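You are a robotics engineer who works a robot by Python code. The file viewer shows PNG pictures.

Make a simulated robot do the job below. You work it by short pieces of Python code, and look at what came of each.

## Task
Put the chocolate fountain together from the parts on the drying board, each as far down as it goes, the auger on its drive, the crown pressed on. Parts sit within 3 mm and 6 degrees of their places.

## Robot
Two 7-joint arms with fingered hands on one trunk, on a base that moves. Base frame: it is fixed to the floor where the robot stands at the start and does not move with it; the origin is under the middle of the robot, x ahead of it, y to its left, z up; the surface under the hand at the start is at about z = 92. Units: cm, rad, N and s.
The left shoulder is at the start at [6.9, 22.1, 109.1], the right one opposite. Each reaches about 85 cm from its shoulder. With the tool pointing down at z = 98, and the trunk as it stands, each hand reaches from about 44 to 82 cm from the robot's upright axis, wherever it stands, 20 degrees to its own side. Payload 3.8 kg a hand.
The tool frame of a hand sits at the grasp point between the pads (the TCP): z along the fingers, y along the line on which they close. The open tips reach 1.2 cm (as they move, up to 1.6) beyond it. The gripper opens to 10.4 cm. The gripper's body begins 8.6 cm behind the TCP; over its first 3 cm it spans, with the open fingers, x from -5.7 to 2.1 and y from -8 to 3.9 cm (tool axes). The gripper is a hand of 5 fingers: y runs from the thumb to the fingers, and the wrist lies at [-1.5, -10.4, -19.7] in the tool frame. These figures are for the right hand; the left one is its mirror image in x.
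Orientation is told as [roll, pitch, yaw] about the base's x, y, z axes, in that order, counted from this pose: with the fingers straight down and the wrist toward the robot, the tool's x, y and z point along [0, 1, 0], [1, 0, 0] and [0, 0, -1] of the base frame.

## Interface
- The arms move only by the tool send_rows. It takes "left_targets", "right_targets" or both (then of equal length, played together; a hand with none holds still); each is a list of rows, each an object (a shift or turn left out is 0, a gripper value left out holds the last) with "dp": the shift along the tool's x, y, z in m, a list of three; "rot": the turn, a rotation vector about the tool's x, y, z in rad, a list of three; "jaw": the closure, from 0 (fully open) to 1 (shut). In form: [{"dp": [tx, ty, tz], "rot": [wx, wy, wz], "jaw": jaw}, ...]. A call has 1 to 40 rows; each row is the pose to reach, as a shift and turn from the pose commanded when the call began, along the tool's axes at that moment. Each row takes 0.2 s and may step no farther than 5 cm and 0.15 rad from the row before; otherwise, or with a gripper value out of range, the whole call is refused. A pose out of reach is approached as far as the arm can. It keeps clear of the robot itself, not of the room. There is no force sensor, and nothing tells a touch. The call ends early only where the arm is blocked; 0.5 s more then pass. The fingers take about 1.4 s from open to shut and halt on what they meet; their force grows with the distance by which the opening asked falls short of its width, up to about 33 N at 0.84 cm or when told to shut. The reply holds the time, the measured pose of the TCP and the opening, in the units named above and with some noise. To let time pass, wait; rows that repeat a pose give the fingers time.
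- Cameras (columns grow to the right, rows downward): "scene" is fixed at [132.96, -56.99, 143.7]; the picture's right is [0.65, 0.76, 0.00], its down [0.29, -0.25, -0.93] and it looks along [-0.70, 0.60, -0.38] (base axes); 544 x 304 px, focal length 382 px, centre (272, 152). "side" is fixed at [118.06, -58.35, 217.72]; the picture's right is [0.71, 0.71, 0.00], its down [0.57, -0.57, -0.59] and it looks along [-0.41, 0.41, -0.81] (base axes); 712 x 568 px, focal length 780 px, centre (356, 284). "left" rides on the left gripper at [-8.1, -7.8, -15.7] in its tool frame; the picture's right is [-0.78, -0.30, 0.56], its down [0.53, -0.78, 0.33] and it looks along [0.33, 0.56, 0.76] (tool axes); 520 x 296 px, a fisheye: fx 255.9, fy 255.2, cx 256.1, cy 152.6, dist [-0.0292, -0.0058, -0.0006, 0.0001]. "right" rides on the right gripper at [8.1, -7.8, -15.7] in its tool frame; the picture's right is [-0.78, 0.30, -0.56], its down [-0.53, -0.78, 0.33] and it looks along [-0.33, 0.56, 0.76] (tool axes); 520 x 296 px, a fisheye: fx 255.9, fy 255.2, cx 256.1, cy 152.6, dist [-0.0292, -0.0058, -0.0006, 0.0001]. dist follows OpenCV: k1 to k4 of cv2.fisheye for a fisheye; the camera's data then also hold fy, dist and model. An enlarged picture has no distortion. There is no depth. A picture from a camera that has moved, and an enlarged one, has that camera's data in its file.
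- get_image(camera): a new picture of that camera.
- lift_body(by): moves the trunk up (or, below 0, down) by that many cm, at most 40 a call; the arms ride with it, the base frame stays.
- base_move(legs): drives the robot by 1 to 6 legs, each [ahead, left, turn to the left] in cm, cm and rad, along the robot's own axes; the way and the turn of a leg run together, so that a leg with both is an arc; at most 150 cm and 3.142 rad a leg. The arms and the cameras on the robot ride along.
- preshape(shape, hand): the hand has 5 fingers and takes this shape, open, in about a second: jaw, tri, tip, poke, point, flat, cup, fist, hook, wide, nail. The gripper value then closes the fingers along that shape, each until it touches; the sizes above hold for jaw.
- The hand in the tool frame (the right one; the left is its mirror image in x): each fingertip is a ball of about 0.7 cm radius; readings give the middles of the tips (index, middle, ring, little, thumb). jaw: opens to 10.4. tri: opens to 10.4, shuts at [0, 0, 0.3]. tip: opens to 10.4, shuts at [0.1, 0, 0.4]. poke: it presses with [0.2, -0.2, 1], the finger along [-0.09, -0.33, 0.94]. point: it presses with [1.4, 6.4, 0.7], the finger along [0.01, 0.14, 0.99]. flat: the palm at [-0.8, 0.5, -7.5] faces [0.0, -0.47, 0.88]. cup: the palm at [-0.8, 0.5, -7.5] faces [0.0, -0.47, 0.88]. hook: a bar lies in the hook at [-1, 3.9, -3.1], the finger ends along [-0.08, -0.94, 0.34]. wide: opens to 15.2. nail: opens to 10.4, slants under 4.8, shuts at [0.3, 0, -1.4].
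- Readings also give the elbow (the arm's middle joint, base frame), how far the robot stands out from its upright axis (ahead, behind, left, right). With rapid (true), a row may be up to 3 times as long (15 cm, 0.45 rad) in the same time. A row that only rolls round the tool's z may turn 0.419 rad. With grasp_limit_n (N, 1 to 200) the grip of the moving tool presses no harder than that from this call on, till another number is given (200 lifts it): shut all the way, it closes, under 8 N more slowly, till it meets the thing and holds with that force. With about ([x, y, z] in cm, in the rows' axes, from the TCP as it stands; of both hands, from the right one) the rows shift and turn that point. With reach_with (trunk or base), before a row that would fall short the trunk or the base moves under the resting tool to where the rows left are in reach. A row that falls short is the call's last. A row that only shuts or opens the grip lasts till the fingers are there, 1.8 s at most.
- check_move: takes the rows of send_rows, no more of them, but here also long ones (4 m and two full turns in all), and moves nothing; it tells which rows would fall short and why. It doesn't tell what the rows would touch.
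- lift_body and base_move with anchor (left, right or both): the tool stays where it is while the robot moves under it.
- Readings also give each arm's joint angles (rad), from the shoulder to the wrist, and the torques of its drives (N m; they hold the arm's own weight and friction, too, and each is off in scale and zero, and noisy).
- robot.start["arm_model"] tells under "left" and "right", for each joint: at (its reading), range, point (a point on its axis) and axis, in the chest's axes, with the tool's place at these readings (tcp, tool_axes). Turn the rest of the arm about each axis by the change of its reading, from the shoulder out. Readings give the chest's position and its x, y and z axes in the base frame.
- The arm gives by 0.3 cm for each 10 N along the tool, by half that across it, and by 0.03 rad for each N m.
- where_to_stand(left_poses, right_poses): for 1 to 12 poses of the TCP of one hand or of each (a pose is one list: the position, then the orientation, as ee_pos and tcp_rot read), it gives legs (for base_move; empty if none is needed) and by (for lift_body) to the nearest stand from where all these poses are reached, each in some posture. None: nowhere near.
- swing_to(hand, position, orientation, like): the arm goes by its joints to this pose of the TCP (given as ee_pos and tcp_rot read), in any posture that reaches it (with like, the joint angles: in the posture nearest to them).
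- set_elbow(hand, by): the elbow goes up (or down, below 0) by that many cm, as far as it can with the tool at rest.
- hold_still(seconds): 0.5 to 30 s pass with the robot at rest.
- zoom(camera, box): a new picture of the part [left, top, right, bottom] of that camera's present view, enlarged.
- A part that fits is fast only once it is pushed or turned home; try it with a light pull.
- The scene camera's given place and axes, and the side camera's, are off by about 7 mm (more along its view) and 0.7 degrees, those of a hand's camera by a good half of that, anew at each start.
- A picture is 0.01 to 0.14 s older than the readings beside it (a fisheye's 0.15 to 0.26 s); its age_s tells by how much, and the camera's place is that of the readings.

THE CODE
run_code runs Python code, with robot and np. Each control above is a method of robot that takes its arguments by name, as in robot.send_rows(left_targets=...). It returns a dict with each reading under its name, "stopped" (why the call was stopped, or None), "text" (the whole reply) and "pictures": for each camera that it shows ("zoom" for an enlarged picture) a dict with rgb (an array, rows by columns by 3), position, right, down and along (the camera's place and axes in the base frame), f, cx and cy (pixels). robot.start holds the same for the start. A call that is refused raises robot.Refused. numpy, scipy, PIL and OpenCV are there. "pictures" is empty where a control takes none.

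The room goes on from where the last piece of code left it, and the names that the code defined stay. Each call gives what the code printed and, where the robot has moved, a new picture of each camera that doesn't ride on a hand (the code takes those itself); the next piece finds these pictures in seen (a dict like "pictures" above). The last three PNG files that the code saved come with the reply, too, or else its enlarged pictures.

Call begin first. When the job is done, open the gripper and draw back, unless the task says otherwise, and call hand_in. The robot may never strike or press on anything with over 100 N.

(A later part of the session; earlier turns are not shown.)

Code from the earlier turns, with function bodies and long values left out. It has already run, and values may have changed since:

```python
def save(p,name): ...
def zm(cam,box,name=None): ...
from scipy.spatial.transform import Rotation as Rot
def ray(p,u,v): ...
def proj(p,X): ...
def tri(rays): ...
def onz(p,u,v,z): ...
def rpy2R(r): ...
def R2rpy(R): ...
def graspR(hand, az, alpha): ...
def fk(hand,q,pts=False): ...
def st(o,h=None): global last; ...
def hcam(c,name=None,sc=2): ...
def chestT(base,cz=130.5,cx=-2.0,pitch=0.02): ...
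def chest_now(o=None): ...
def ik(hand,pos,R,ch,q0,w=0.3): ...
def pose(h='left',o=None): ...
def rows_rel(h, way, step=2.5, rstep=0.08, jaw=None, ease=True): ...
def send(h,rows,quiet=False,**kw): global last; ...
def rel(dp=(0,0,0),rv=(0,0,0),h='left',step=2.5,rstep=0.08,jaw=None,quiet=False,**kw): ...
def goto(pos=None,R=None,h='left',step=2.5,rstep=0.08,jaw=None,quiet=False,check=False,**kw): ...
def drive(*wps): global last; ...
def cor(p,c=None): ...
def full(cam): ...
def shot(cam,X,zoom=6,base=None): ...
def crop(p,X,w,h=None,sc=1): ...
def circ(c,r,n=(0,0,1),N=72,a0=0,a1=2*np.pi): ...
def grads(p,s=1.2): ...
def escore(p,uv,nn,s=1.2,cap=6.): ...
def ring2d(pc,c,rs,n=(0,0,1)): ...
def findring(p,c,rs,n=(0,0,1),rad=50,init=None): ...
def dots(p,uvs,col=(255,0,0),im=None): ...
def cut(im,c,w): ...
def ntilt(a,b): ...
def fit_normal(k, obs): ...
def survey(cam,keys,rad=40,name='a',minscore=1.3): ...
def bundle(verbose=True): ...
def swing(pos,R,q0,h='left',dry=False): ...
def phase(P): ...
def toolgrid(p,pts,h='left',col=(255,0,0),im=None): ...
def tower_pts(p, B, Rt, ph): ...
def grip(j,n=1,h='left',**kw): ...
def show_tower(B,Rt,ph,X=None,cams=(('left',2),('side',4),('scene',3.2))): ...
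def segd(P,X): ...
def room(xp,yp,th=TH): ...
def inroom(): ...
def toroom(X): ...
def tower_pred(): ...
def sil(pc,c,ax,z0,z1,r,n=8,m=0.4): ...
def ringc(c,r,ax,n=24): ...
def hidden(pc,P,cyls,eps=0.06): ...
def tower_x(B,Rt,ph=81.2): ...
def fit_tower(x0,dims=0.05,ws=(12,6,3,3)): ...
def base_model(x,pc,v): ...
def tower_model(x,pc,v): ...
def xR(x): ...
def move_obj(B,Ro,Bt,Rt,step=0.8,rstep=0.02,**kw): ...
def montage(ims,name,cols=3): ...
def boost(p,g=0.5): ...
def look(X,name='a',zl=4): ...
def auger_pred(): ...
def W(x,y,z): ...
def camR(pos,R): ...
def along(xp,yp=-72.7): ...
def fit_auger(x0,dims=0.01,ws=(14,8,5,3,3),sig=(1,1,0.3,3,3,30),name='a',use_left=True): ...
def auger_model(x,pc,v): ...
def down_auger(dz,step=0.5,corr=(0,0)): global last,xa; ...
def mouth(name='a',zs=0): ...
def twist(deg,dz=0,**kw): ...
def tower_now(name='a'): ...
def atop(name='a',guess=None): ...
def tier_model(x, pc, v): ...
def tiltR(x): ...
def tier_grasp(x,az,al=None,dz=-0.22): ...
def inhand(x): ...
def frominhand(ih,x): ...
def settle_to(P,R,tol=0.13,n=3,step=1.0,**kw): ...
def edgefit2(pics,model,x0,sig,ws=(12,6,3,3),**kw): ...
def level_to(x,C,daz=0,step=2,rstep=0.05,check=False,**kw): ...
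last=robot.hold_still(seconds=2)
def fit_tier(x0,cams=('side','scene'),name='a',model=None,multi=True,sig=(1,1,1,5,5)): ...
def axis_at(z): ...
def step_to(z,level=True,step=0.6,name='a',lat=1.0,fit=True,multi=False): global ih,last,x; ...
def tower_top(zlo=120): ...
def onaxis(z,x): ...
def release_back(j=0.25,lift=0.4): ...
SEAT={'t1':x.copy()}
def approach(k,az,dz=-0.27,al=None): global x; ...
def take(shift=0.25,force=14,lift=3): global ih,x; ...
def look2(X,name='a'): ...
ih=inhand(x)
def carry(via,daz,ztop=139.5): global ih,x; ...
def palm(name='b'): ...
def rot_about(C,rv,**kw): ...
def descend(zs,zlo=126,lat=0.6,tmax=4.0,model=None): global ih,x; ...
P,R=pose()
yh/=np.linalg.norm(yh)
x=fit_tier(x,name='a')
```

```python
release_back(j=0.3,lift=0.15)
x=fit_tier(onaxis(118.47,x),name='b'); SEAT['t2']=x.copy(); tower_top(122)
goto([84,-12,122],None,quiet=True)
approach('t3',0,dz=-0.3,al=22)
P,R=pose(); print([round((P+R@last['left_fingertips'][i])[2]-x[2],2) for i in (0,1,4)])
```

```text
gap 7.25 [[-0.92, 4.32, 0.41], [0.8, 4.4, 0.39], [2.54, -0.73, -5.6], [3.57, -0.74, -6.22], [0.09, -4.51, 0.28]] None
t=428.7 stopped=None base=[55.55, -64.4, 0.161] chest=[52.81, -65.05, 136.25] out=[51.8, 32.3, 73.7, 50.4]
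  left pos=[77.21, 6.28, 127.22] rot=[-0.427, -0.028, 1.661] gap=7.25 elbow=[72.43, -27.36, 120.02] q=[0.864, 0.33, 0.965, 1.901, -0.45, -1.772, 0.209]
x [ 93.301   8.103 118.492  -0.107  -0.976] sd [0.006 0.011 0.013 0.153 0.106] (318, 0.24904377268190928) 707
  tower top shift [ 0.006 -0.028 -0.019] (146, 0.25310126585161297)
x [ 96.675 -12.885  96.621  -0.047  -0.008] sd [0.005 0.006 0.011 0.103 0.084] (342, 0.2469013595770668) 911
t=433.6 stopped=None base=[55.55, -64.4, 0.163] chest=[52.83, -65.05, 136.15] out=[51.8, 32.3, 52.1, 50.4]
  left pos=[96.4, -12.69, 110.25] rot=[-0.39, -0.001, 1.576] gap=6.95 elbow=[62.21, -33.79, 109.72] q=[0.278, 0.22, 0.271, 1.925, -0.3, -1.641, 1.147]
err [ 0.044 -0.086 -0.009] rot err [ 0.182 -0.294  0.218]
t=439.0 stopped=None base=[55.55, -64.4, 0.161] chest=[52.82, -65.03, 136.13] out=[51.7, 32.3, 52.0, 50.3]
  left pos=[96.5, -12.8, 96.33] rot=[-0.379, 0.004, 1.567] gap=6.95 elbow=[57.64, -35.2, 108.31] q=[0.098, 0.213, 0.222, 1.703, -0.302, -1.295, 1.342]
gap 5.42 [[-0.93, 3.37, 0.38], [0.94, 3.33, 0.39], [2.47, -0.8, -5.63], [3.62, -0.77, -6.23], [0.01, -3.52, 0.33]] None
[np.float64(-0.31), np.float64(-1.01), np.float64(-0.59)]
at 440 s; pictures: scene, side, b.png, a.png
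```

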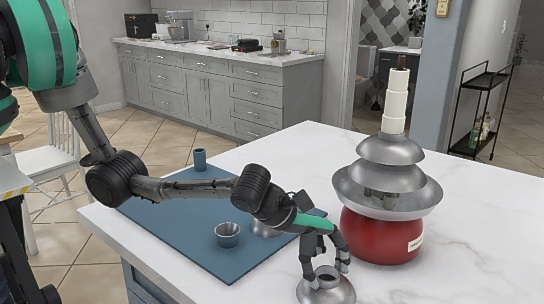

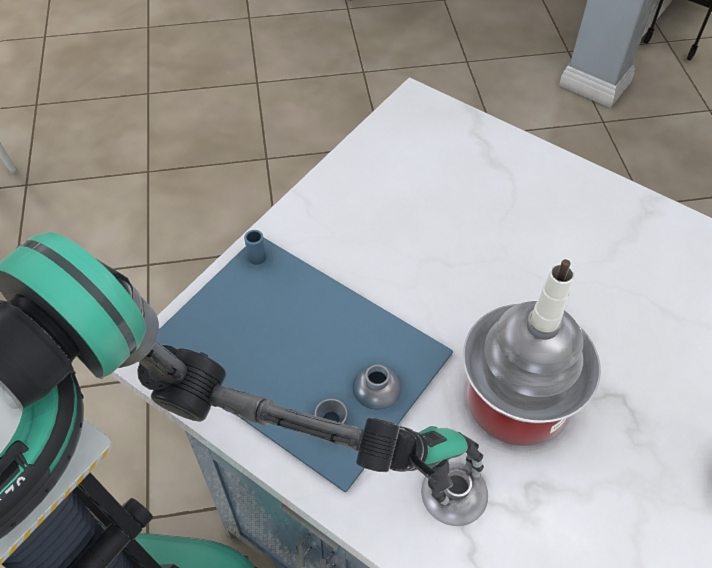

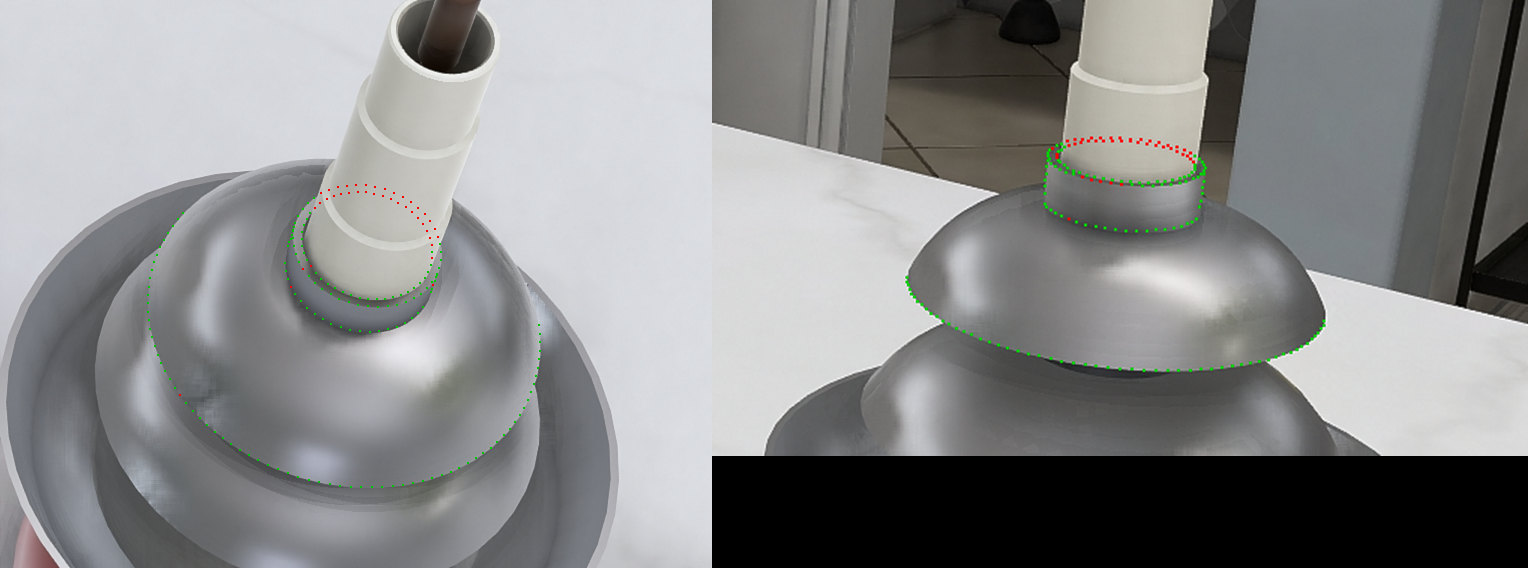

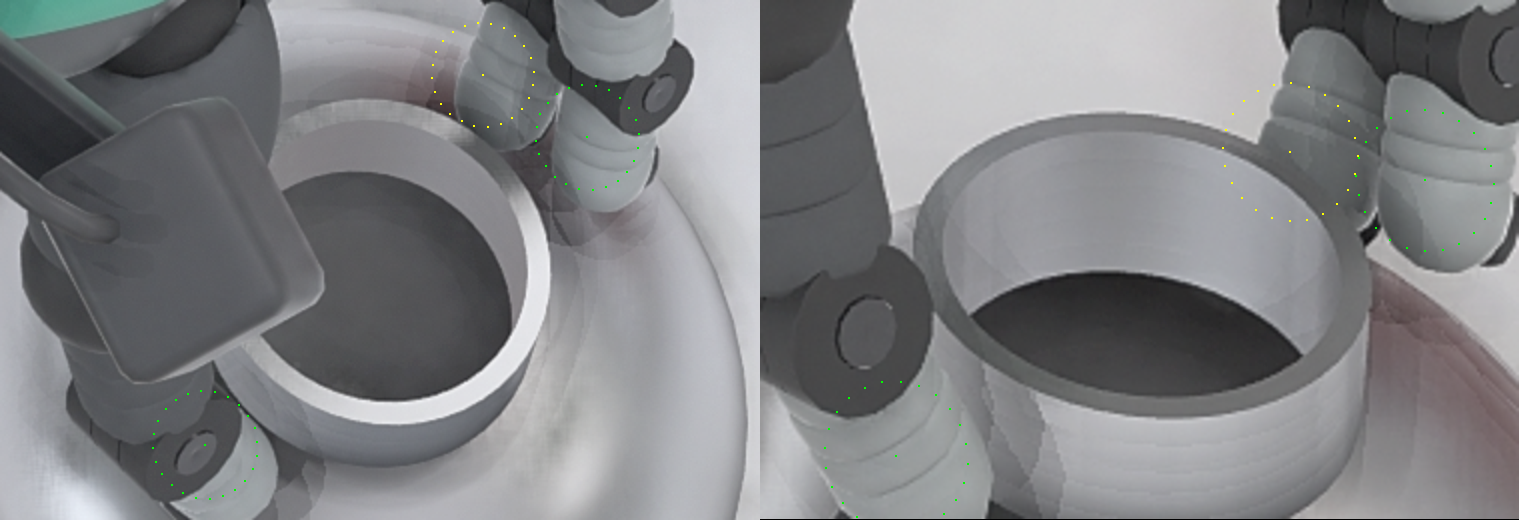

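```python
rel([-0.3,0.1,0.07],quiet=True)
def take(force=10):
    global x,ih
    grip(1.0,grasp_limit_n=5); grip(1.0,4,grasp_limit_n=force)
    x=fit_tier(x,name=None); ih=inhand(x)
    rel([0,0,2],step=0.4); print(last['left_fingertips'])
    x=fit_tier(frominhand(ih,x),name=None); ih=inhand(x); print(ih)
    look2(x[:3])
take()
```

```text
gap 3.99 [[-0.8, 2.52, 0.37], [0.83, 2.61, 0.45], [2.48, -0.83, -5.62], [3.57, -0.82, -6.34], [0.02, -3.01, 0.31]] None
gap 3.76 [[-0.92, 2.38, 0.33], [0.74, 2.48, 0.42], [2.48, -0.67, -6.52], [3.64, -0.6, -6.98], [0.09, -2.9, 0.28]] None
x [ 96.654 -13.026  96.623  -0.101  -0.021] sd [0.006 0.007 0.011 0.112 0.09 ] (283, 0.2251724105179684) 709
t=444.6 stopped=None base=[55.55, -64.4, 0.161] chest=[52.83, -65.03, 136.13] out=[51.8, 32.3, 51.1, 50.3]
  left pos=[96.35, -12.64, 98.21] rot=[-0.38, 0.001, 1.574] gap=3.76 elbow=[57.68, -34.89, 108.21] q=[0.108, 0.215, 0.232, 1.751, -0.3, -1.347, 1.321]
[[-0.92, 2.38, 0.33], [0.74, 2.48, 0.42], [2.46, -0.47, -6.43], [3.65, -0.5, -7.16], [0.09, -2.9, 0.28]]
x [ 96.639 -12.954  98.47   -0.644  -0.397] sd [0.005 0.007 0.011 0.115 0.09 ] (300, 0.2490107635178847) 749
(array([-0.364, -0.315, -0.135]), array([-0.364,  0.01 , -0.931]))
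at 445 s; pictures: scene, side, a.png
```

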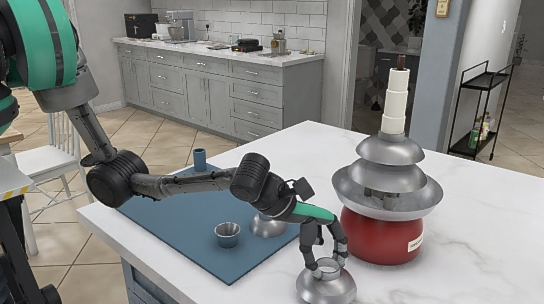

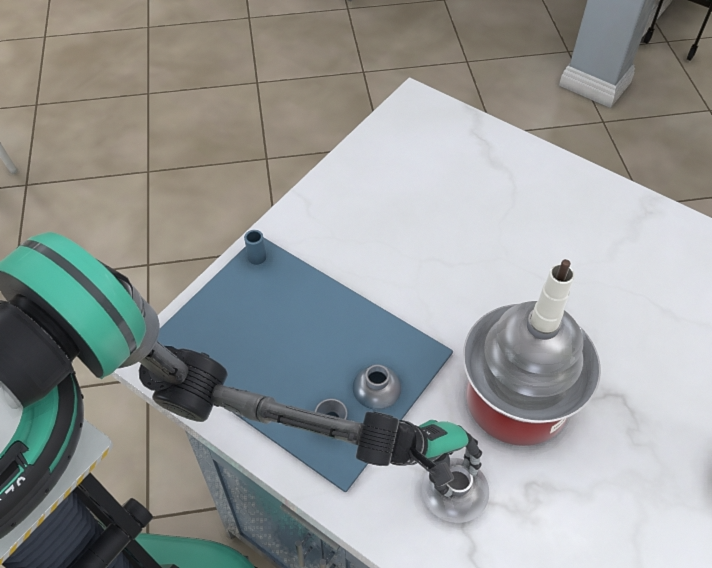

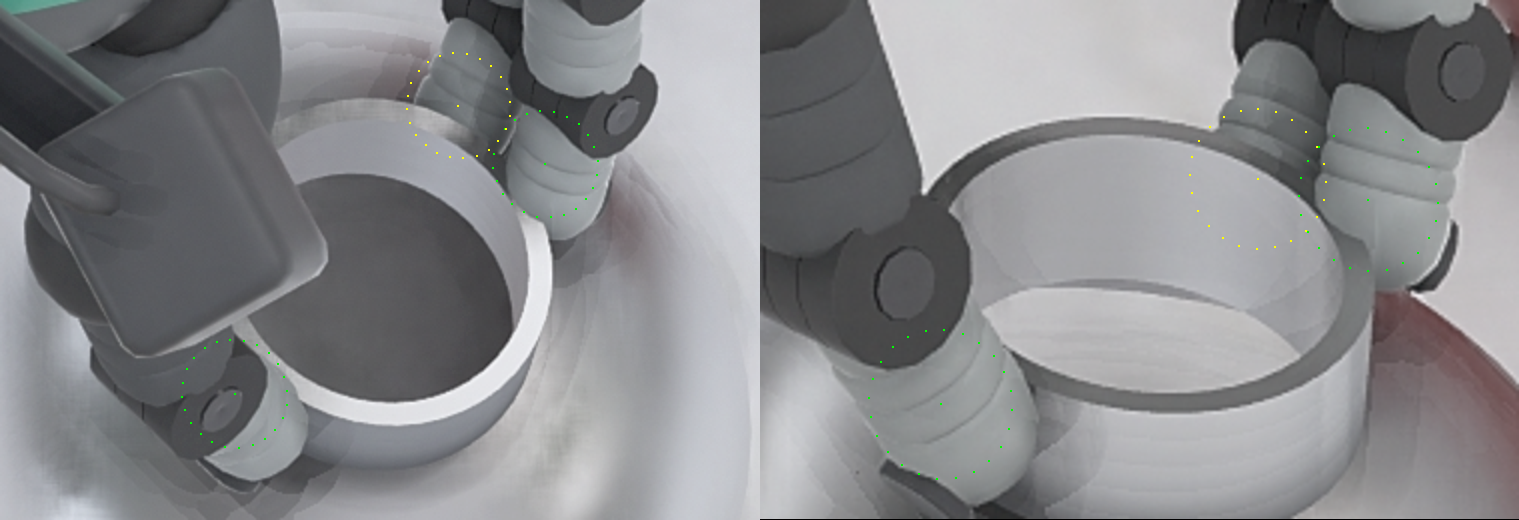

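```python
level_to(x,[97,-13.5,122],step=2); x=frominhand(ih,x)
if carry([97,-8],5):
    step_to(133.5,step=0.8,name=None,level=True,multi=True)
    step_to(129.3,level=True,multi=True); palm()
```

```text
t=447.8 stopped=None base=[55.55, -64.4, 0.163] chest=[52.84, -65.03, 136.19] out=[51.8, 32.3, 50.6, 50.4]
  left pos=[96.74, -13.18, 121.96] rot=[-0.379, -0.01, 1.576] gap=3.75 elbow=[67.9, -29.93, 114.45] q=[0.543, 0.342, 0.194, 1.955, -0.271, -1.939, 1.072]
t=450.6 stopped=None base=[55.55, -64.4, 0.161] chest=[52.76, -65.02, 136.33] out=[51.8, 32.3, 55.7, 50.4]
  left pos=[96.59, -7.93, 139.15] rot=[-0.372, -0.014, 1.662] gap=3.73 elbow=[78.97, -31.36, 128.01] q=[1.176, 0.201, 0.321, 1.604, -0.728, -1.983, 0.67]
t=453.3 stopped=None base=[55.55, -64.4, 0.161] chest=[52.72, -65.02, 136.02] out=[51.8, 32.3, 72.3, 50.3]
  left pos=[92.98, 8.49, 139.09] rot=[-0.372, -0.01, 1.66] gap=3.73 elbow=[76.18, -24.44, 133.95] q=[1.381, 0.456, 0.515, 1.159, -0.654, -1.682, 0.55]
x [ 93.287   8.362 139.257  -0.441  -2.805] sd [0.005 0.009 0.009 0.108 0.072] (274, 0.25036070040787484) 657
(array([-0.336, -0.154, -0.05 ]), array([-0.318,  0.022, -0.948])) [[-0.92, 2.38, 0.33], [0.89, 2.45, 0.48], [2.55, -0.43, -6.5], [3.65, -0.5, -7.16], [0.0, -2.94, 0.34]]
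t=457.0 stopped=None base=[55.55, -64.4, 0.163] chest=[52.73, -65.03, 136.02] out=[51.8, 32.3, 72.0, 50.3]
  left pos=[93.36, 8.24, 133.51] rot=[-0.337, -0.018, 1.66] gap=3.64 elbow=[76.09, -25.35, 129.23] q=[1.22, 0.415, 0.571, 1.258, -0.635, -1.649, 0.552]
x [ 93.558   8.066 133.697   0.391   0.778] sd [0.005 0.007 0.007 0.099 0.074] (316, 0.2612401290570939) 731
off [0.149 0.02 ] inhand [-0.235 -0.188 -0.12 ] alpha 20.0
t=459.7 stopped=None base=[55.55, -64.4, 0.161] chest=[52.72, -65.03, 136.02] out=[51.8, 32.3, 72.0, 50.3]
  left pos=[93.05, 8.15, 129.05] rot=[-0.343, -0.01, 1.661] gap=3.64 elbow=[75.66, -26.43, 126.03] q=[1.1, 0.377, 0.637, 1.337, -0.604, -1.609, 0.555]
x [ 93.364   7.971 129.239  -0.01    0.483] sd [0.005 0.008 0.008 0.11  0.076] (298, 0.25957002925296235) 645
off [-0.034 -0.095] inhand [-0.344 -0.205 -0.081] alpha 20.1
at 460 s; pictures: scene, side, a.png, b.png
```

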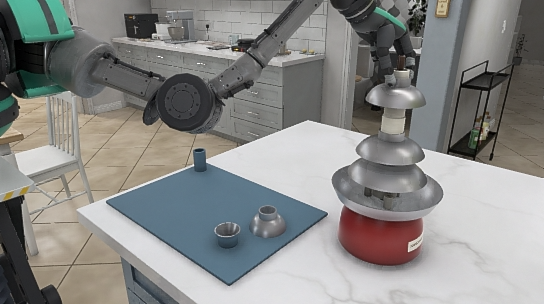

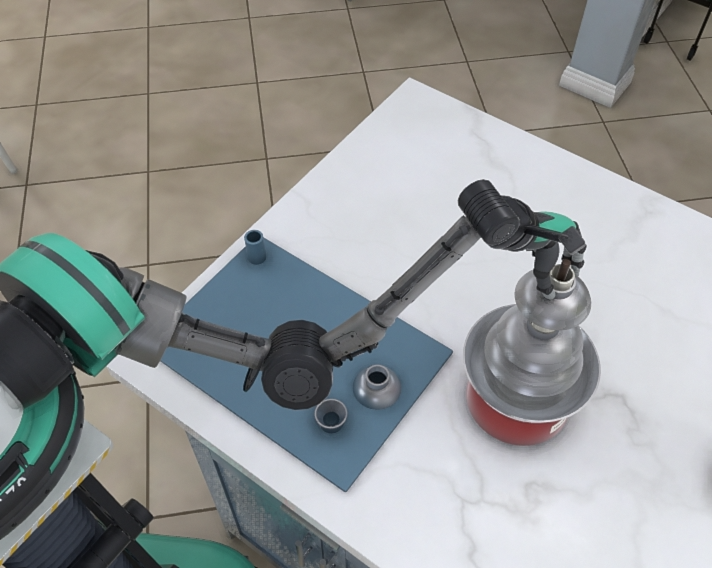

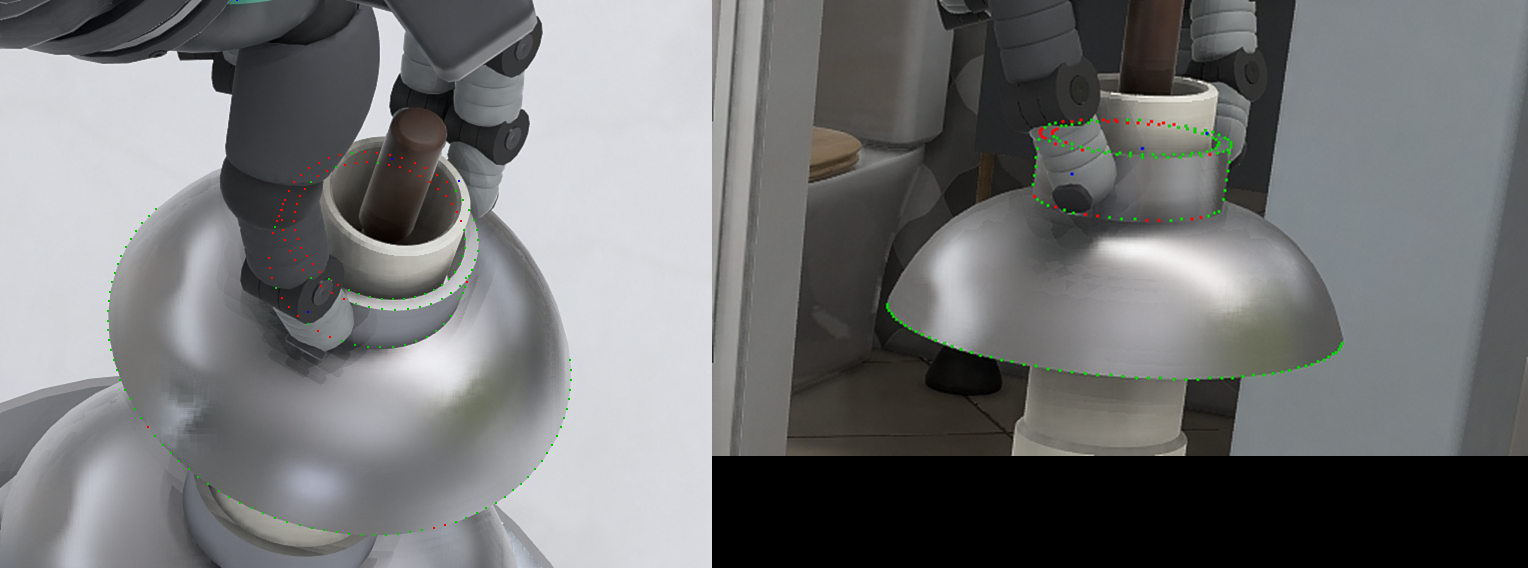

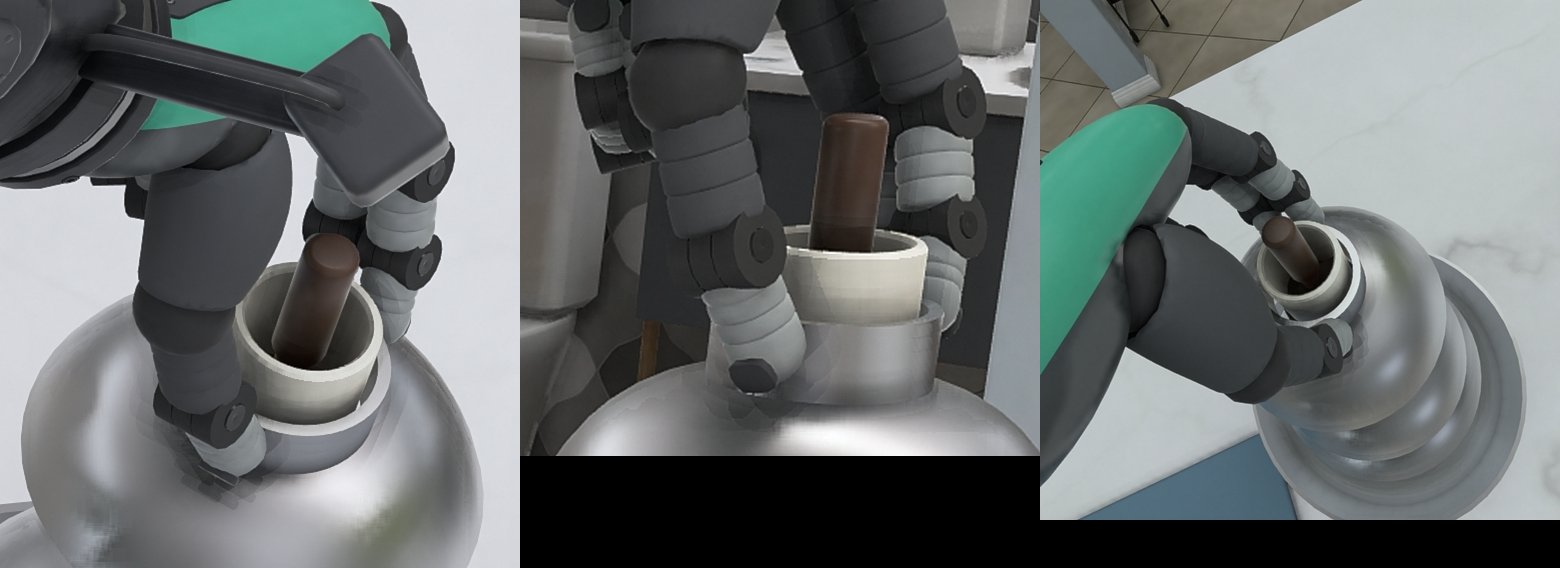

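```python
descend([128.6,127.5,126.2,124.8],zlo=129.5,lat=0.7); palm()
```

```text
x [ 93.308   8.133 128.591   0.095   0.302] sd [0.005 0.009 0.009 0.12  0.08 ] (294, 0.3088524948222068) 606
  hand [ 92.93   8.13 128.4 ] off [-0.085  0.068] gap 3.65
  tower top shift [ 0.007 -0.023 -0.02 ] (63, 0.4883260533614661)
x [ 93.406   8.096 127.454  -0.556   0.768] sd [0.005 0.009 0.009 0.114 0.079] (288, 0.2954418267400091) 599
  hand [ 93.05   8.09 127.17] off [0.002 0.011] gap 3.71
  tower top shift [ 0.063  0.028 -0.018] (56, 0.980925527555519)
x [ 93.327   8.1   126.283  -0.58    0.397] sd [0.006 0.009 0.009 0.125 0.082] (279, 0.2863635419572753) 567
  hand [ 93.     8.16 126.  ] off [-0.067  0.012] gap 3.71
  tower top shift [ 0.014 -0.039 -0.015] (60, 0.49729401580427746)
x [ 93.4     8.058 124.788  -0.458   0.278] sd [0.006 0.01  0.01  0.135 0.084] (263, 0.2519603522284257) 525
  hand [ 93.11   8.1  124.64] off [ 0.01 -0.03] gap 3.71
  tower top shift [ 0.022 -0.047 -0.012] (56, 0.593704713240917)
at 467 s; pictures: scene, side, a.png, b.png
```

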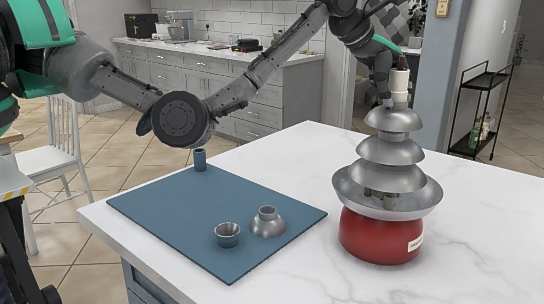

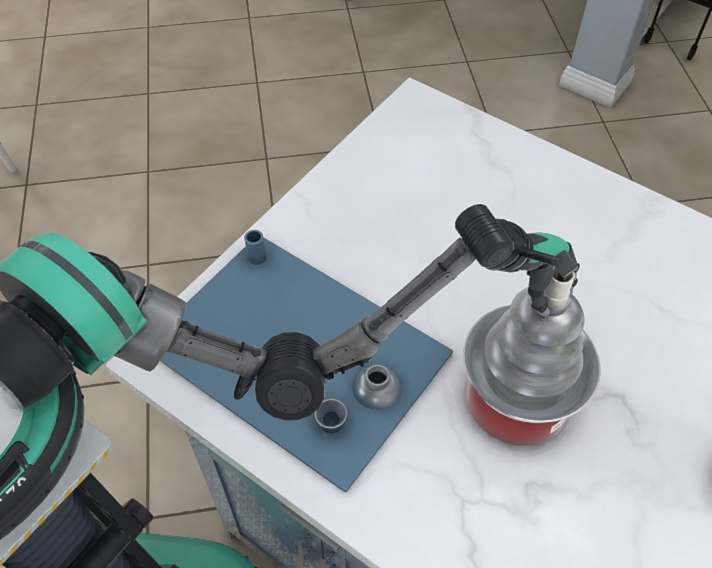

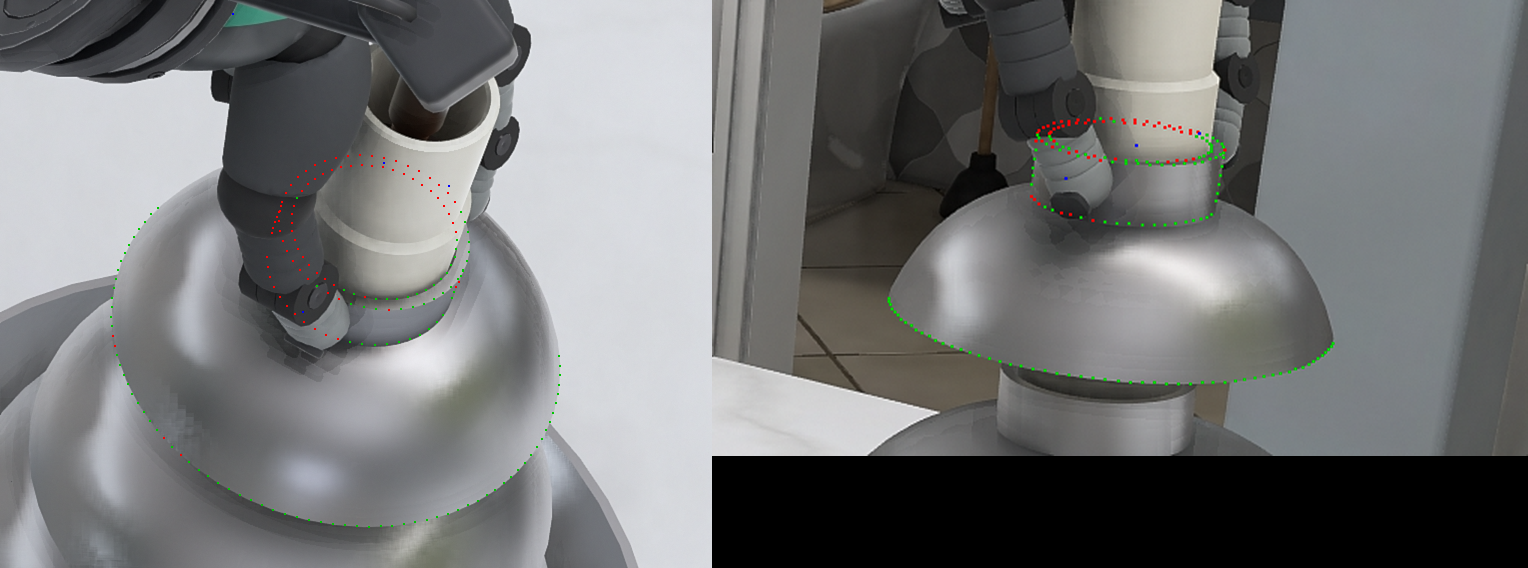

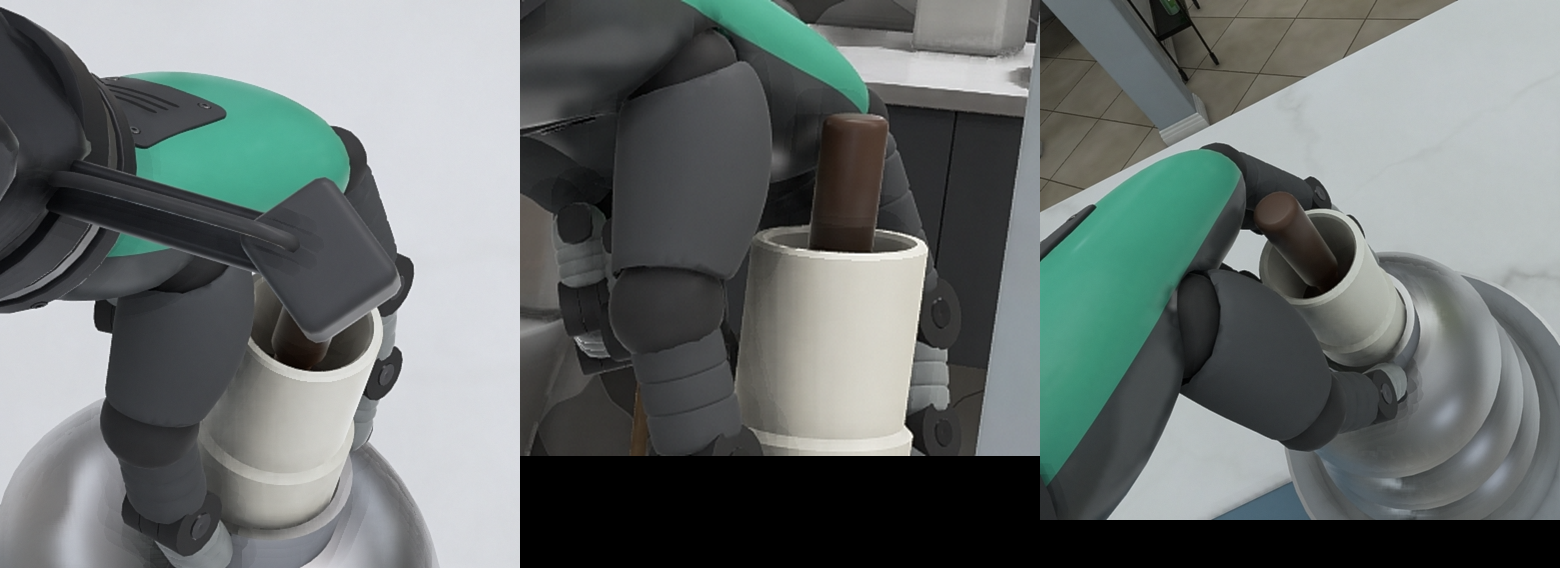

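```python
descend([123.8,123.2],zlo=127,lat=0.0)
palm()
release_back(j=0.35,lift=0.2)
x=fit_tier(onaxis(123.47,x),name='a'); SEAT['t3']=x.copy(); tower_top(124)
```

```text
x [ 93.465   8.076 123.849  -0.322   0.226] sd [0.006 0.011 0.012 0.158 0.089] (255, 0.24967138070101969) 541
  hand [ 93.18   8.19 123.61] off [ 0.078 -0.01 ] gap 3.71
  tower top shift [ 0.062 -0.063 -0.005] (84, 0.3724181201757721)
x [ 93.341   8.096 123.49   -0.214  -0.966] sd [0.005 0.009 0.009 0.127 0.089] (271, 0.2612901538989966) 547
  hand [ 93.16   8.22 123.22] off [-0.015  0.011] gap 3.74
  tower top shift [ 0.057 -0.071 -0.014] (80, 0.29232202122912376)
STOP
gap 6.61 [[-0.93, 4.04, 0.39], [0.78, 4.12, 0.44], [2.49, -0.72, -5.63], [3.66, -0.78, -6.37], [-0.02, -4.16, 0.3]] None
t=476.2 stopped=None base=[55.55, -64.4, 0.161] chest=[52.79, -64.91, 136.05] out=[51.7, 32.3, 73.6, 50.3]
  left pos=[77.33, 6.19, 132.16] rot=[-0.343, -0.011, 1.661] gap=6.61 elbow=[72.64, -24.13, 123.6] q=[0.974, 0.461, 0.812, 1.787, -0.525, -1.899, 0.22]
x [ 93.348   8.115 123.49   -0.339  -0.88 ] sd [0.005 0.008 0.009 0.118 0.081] (314, 0.2420916015060486) 646
  tower top shift [ 0.048 -0.044 -0.013] (130, 0.25693106304330215)
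at 476 s; pictures: scene, side, b.png, a.png
```

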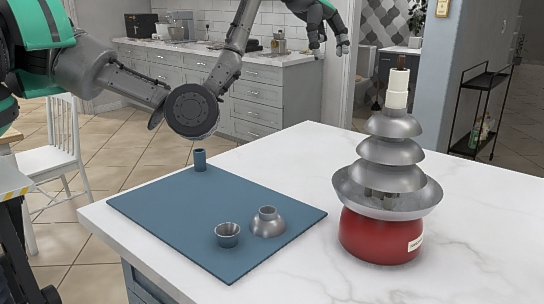

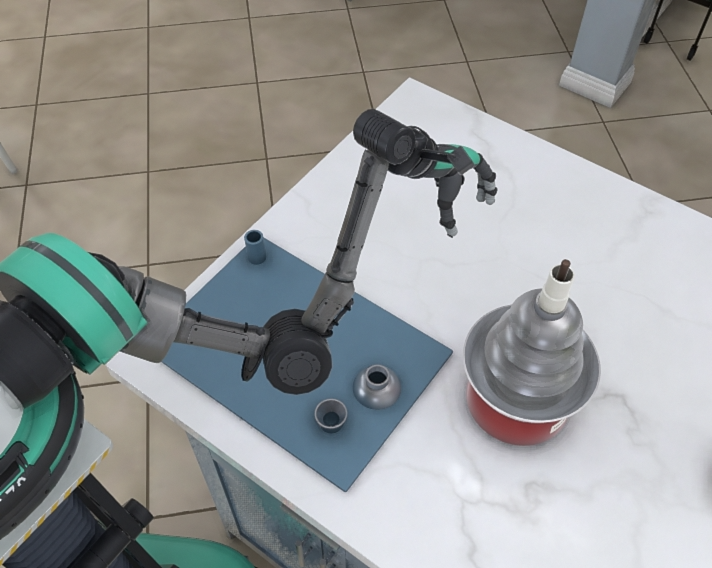

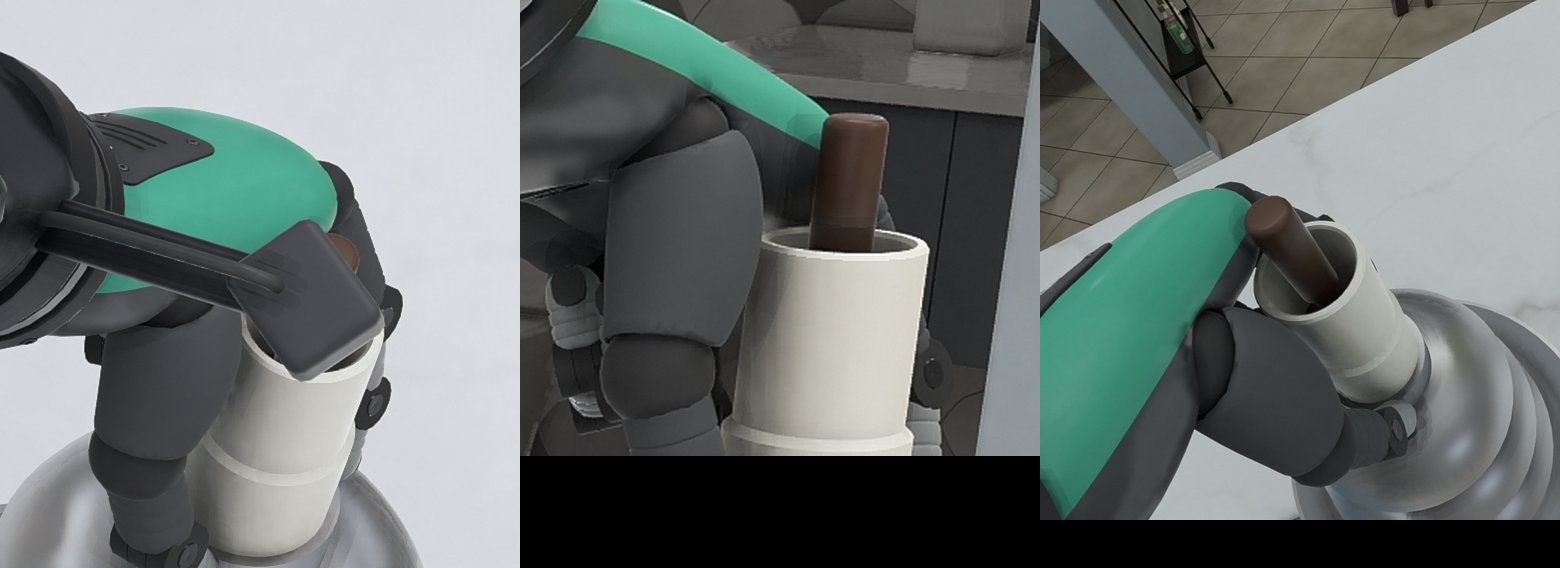

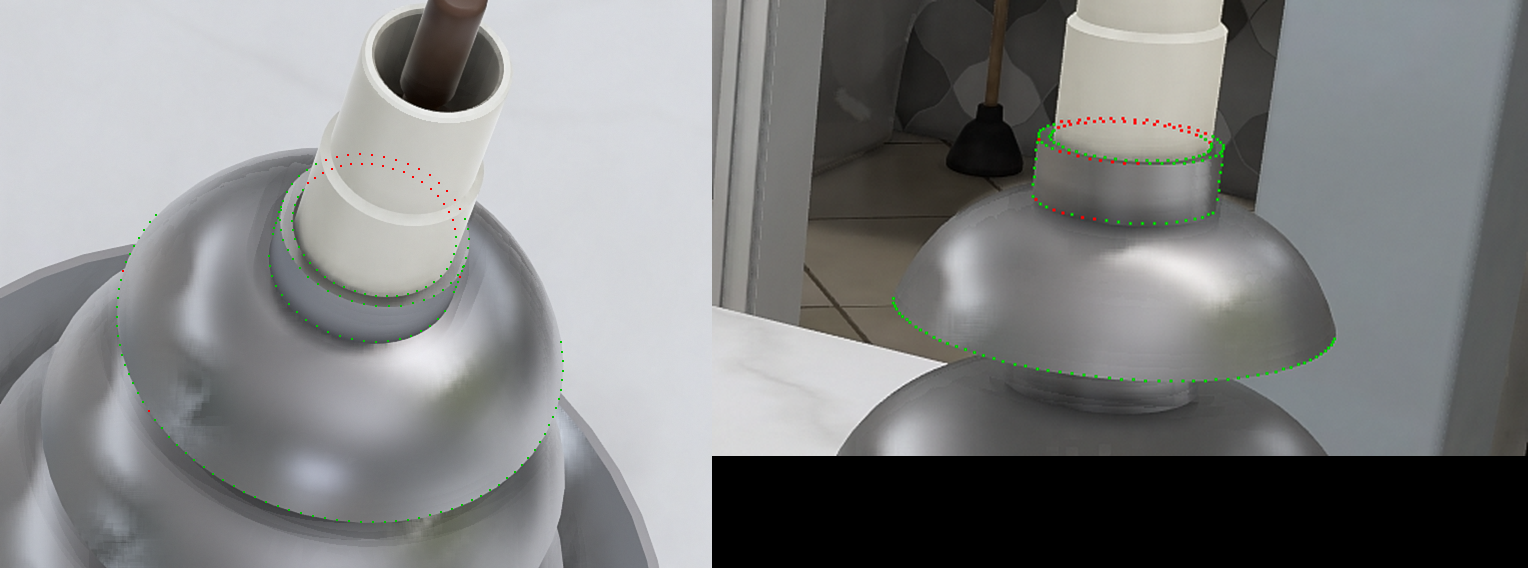

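```python
goto([80,2,122],None,quiet=True)
along(27)
approach('t4',0,dz=-0.33,al=20)
P,R=pose(); print([round((P+R@last['left_fingertips'][i])[2]-x[2],2) for i in (0,1,4)])
```

```text
t=480.1 stopped=None base=[38.14, -67.81, 0.155] chest=[34.71, -68.21, 136.01] out=[51.6, 36.0, 69.2, 50.3]
  left pos=[62.32, -1.18, 121.9] rot=[-0.344, -0.013, 1.652] gap=6.61 elbow=[54.06, -34.9, 116.02] q=[0.726, 0.178, 0.908, 1.986, -0.506, -1.744, 0.291]
  right pos=[85.87, -85.56, 148.11] rot=[0.001, -0.303, -0.005] gap=10.35 elbow=[66.69, -106.27, 137.65] q=[1.515, 0.813, -0.546, 1.965, -2.218, 2.014, -2.381]
[ 27.141 -72.912   0.155]
x [73.94  -8.083 97.558 -0.066 -0.065] sd [0.007 0.007 0.01  0.109 0.103] (385, 0.1583008767483417) 814
t=482.9 stopped=None base=[38.19, -67.8, 0.155] chest=[34.93, -68.1, 136.08] out=[51.8, 35.9, 60.7, 50.3]
  left pos=[73.82, -8.04, 111.17] rot=[-0.35, 0.004, 1.576] gap=6.55 elbow=[47.97, -39.3, 110.68] q=[0.405, 0.101, 0.611, 1.888, -0.368, -1.564, 0.747]
err [0.03  0.036 0.098] rot err [ 0.048 -0.068 -0.241]
t=487.3 stopped=None base=[38.19, -67.8, 0.155] chest=[35.07, -68.26, 136.04] out=[51.8, 35.9, 60.8, 50.3]
  left pos=[73.79, -8.12, 97.13] rot=[-0.349, 0.002, 1.575] gap=6.53 elbow=[40.11, -37.55, 108.04] q=[0.108, 0.204, 0.49, 1.686, -0.218, -1.244, 1.07]
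gap 5.01 [[-0.82, 3.21, 0.45], [0.71, 3.28, 0.42], [2.5, -0.65, -5.46], [3.58, -0.77, -6.15], [0.12, -3.29, 0.3]] None
[np.float64(-0.56), np.float64(-1.05), np.float64(-0.72)]
at 488 s; pictures: scene, side, a.png
```

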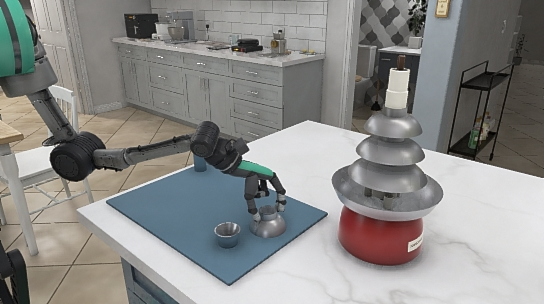

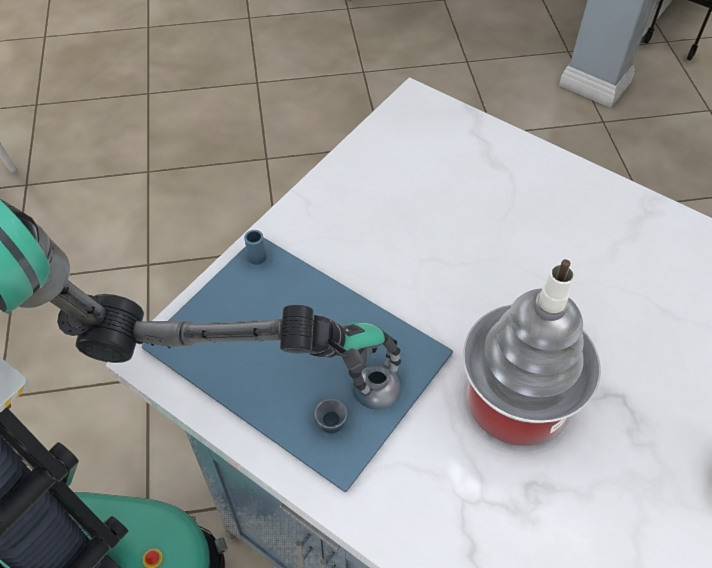

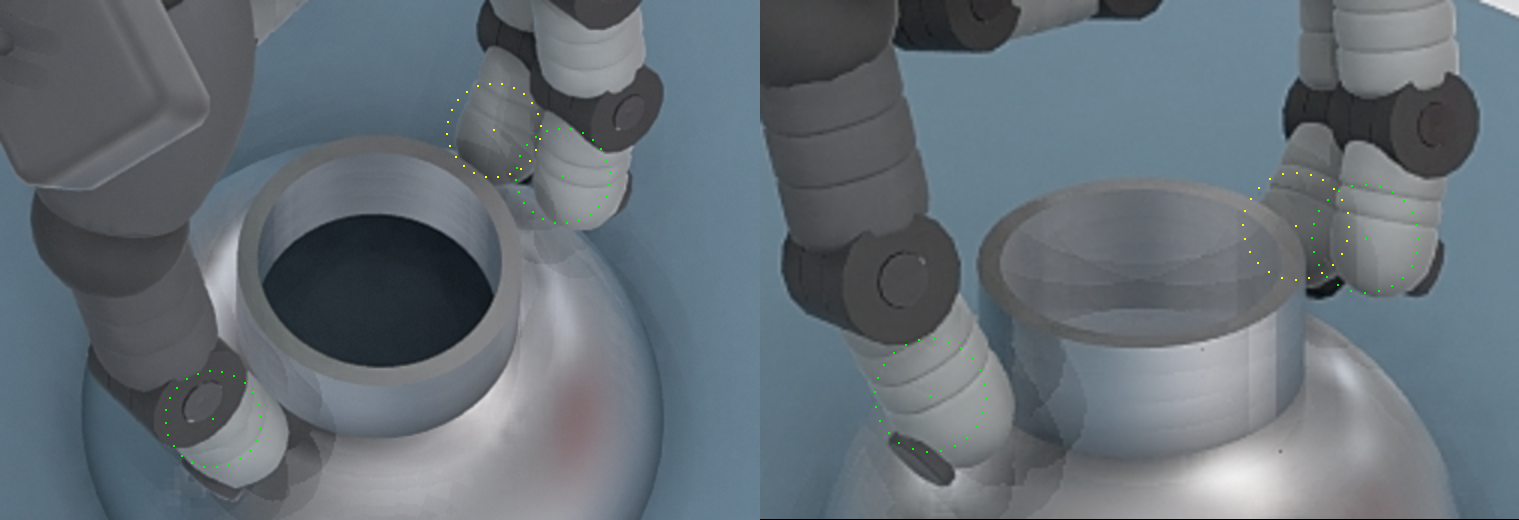

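```python
rel([-0.28,0.05,0.1],quiet=True)
take()
```

```text
gap 3.58 [[-0.9, 2.29, 0.43], [0.86, 2.24, 0.37], [2.44, -0.72, -5.59], [3.66, -0.8, -6.26], [0.04, -2.75, 0.32]] None
gap 3.34 [[-0.9, 2.29, 0.43], [0.86, 2.24, 0.37], [2.51, -0.62, -6.6], [3.64, -0.73, -7.09], [-0.01, -2.7, 0.33]] None
x [73.963 -8.302 97.612 -0.612 -0.572] sd [0.007 0.007 0.012 0.124 0.12 ] (358, 0.25904344210958546) 589
t=492.9 stopped=None base=[38.19, -67.8, 0.155] chest=[35.06, -68.26, 136.04] out=[51.8, 35.9, 59.7, 50.3]
  left pos=[73.55, -8.29, 99.3] rot=[-0.349, 0.002, 1.573] gap=3.26 elbow=[39.84, -37.58, 108.38] q=[0.115, 0.209, 0.497, 1.74, -0.209, -1.304, 1.047]
[[-0.9, 2.29, 0.43], [0.86, 2.24, 0.37], [2.51, -0.4, -6.57], [3.71, -0.53, -7.09], [0.03, -2.7, 0.29]]
x [73.96  -8.257 99.505 -0.871 -2.752] sd [0.007 0.007 0.011 0.124 0.114] (348, 0.19859235361507444) 725
(array([-0.456,  0.032, -0.053]), array([-0.296,  0.013, -0.955]))
at 493 s; pictures: scene, side, a.png
```

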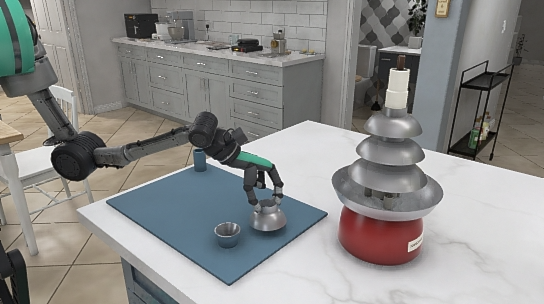

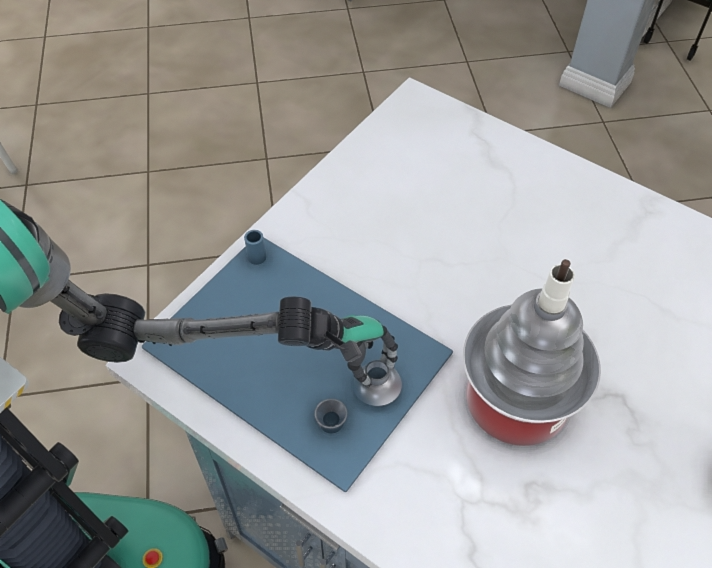

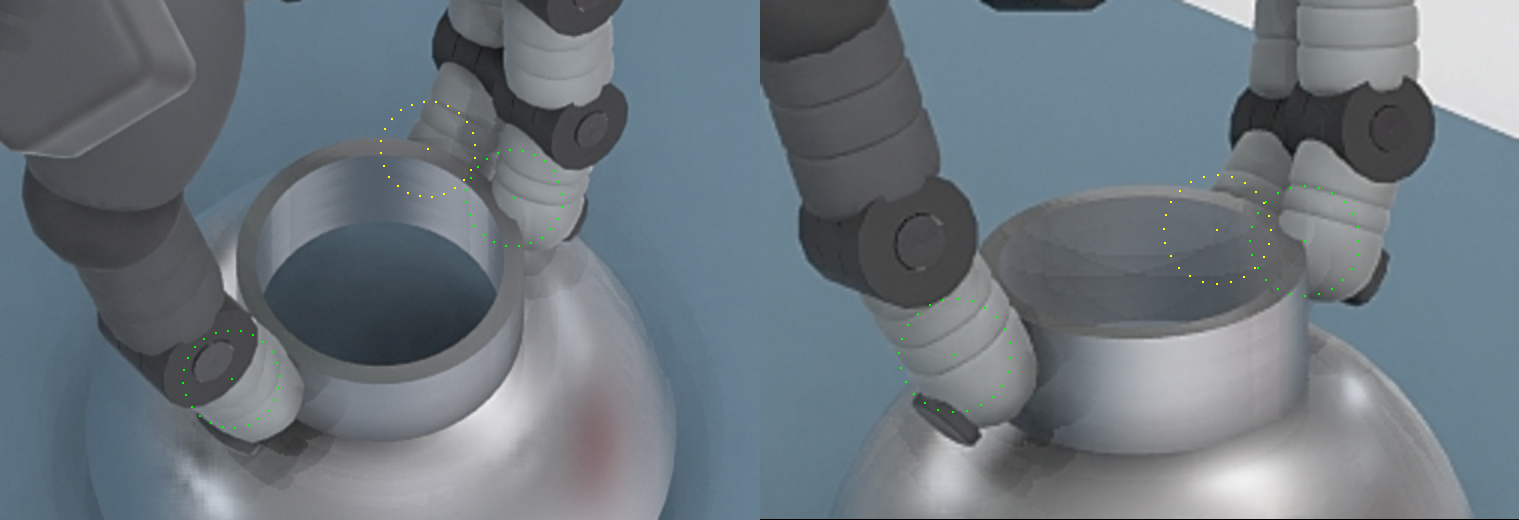

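```python
level_to(x,[75,-14,120],step=2,quiet=True); x=frominhand(ih,x)
along(44); x=frominhand(ih,x)
if carry([97,-6],5,ztop=139):
    step_to(135,step=0.8,name=None,level=True,multi=True)
    step_to(133.0,step=0.5,level=True,multi=True)
```

```text
t=498.4 stopped=None base=[55.06, -64.44, 0.15] chest=[51.96, -65.23, 136.13] out=[51.9, 32.6, 53.7, 50.3]
  left pos=[91.63, -11.12, 119.64] rot=[-0.303, -0.012, 1.569] gap=3.26 elbow=[65.35, -30.73, 112.58] q=[0.456, 0.312, 0.332, 2.016, -0.307, -1.936, 0.915]
  right pos=[103.03, -82.75, 148.04] rot=[0.002, -0.301, -0.008] gap=10.35 elbow=[83.5, -103.75, 137.37] q=[1.513, 0.815, -0.546, 1.965, -2.218, 2.012, -2.381]
[ 44.379 -72.212   0.15 ]
t=501.2 stopped=None base=[55.04, -64.44, 0.15] chest=[51.86, -65.34, 136.12] out=[52.6, 32.6, 57.8, 50.3]
  left pos=[96.64, -6.12, 138.83] rot=[-0.302, -0.012, 1.65] gap=3.3 elbow=[78.24, -31.08, 129.54] q=[1.246, 0.23, 0.335, 1.456, -0.756, -1.944, 0.642]
t=503.7 stopped=None base=[55.04, -64.44, 0.15] chest=[51.79, -65.25, 135.99] out=[51.8, 32.6, 72.2, 50.2]
  left pos=[92.79, 7.84, 138.92] rot=[-0.302, -0.012, 1.65] gap=3.3 elbow=[75.78, -24.89, 134.75] q=[1.433, 0.459, 0.492, 1.073, -0.714, -1.681, 0.539]
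x [ 93.324   7.801 139.317  -0.188  -0.361] sd [0.004 0.008 0.007 0.104 0.077] (287, 0.25350144166618044) 660
(array([-0.624, -0.076, -0.222]), array([-0.292,  0.016, -0.956])) [[-0.9, 2.29, 0.43], [0.86, 2.24, 0.37], [2.51, -0.4, -6.57], [3.71, -0.53, -7.09], [-0.01, -2.62, 0.34]]
t=506.0 stopped=None base=[55.04, -64.44, 0.15] chest=[51.79, -65.25, 135.99] out=[51.8, 32.6, 72.5, 50.2]
  left pos=[92.95, 8.31, 134.31] rot=[-0.297, -0.015, 1.65] gap=3.3 elbow=[75.26, -25.31, 131.33] q=[1.295, 0.435, 0.553, 1.164, -0.682, -1.644, 0.538]
x [ 93.396   8.172 134.745   0.206   0.06 ] sd [0.004 0.007 0.006 0.104 0.079] (323, 0.2533000480450067) 696
off [0.005 0.124] inhand [-0.543 -0.167 -0.292] alpha 17.1
t=507.6 stopped=None base=[55.04, -64.44, 0.15] chest=[51.8, -65.25, 135.99] out=[51.8, 32.6, 72.4, 50.2]
  left pos=[92.78, 8.12, 132.91] rot=[-0.299, -0.016, 1.651] gap=3.3 elbow=[75.49, -25.61, 129.77] q=[1.244, 0.421, 0.576, 1.203, -0.672, -1.634, 0.538]
x [ 93.375   8.077 133.105   0.274  -0.003] sd [0.005 0.008 0.007 0.113 0.081] (318, 0.258455407936241) 698
off [-0.014  0.027] inhand [-0.621 -0.088 -0.014] alpha 17.1
at 508 s; pictures: scene, side, a.png
```

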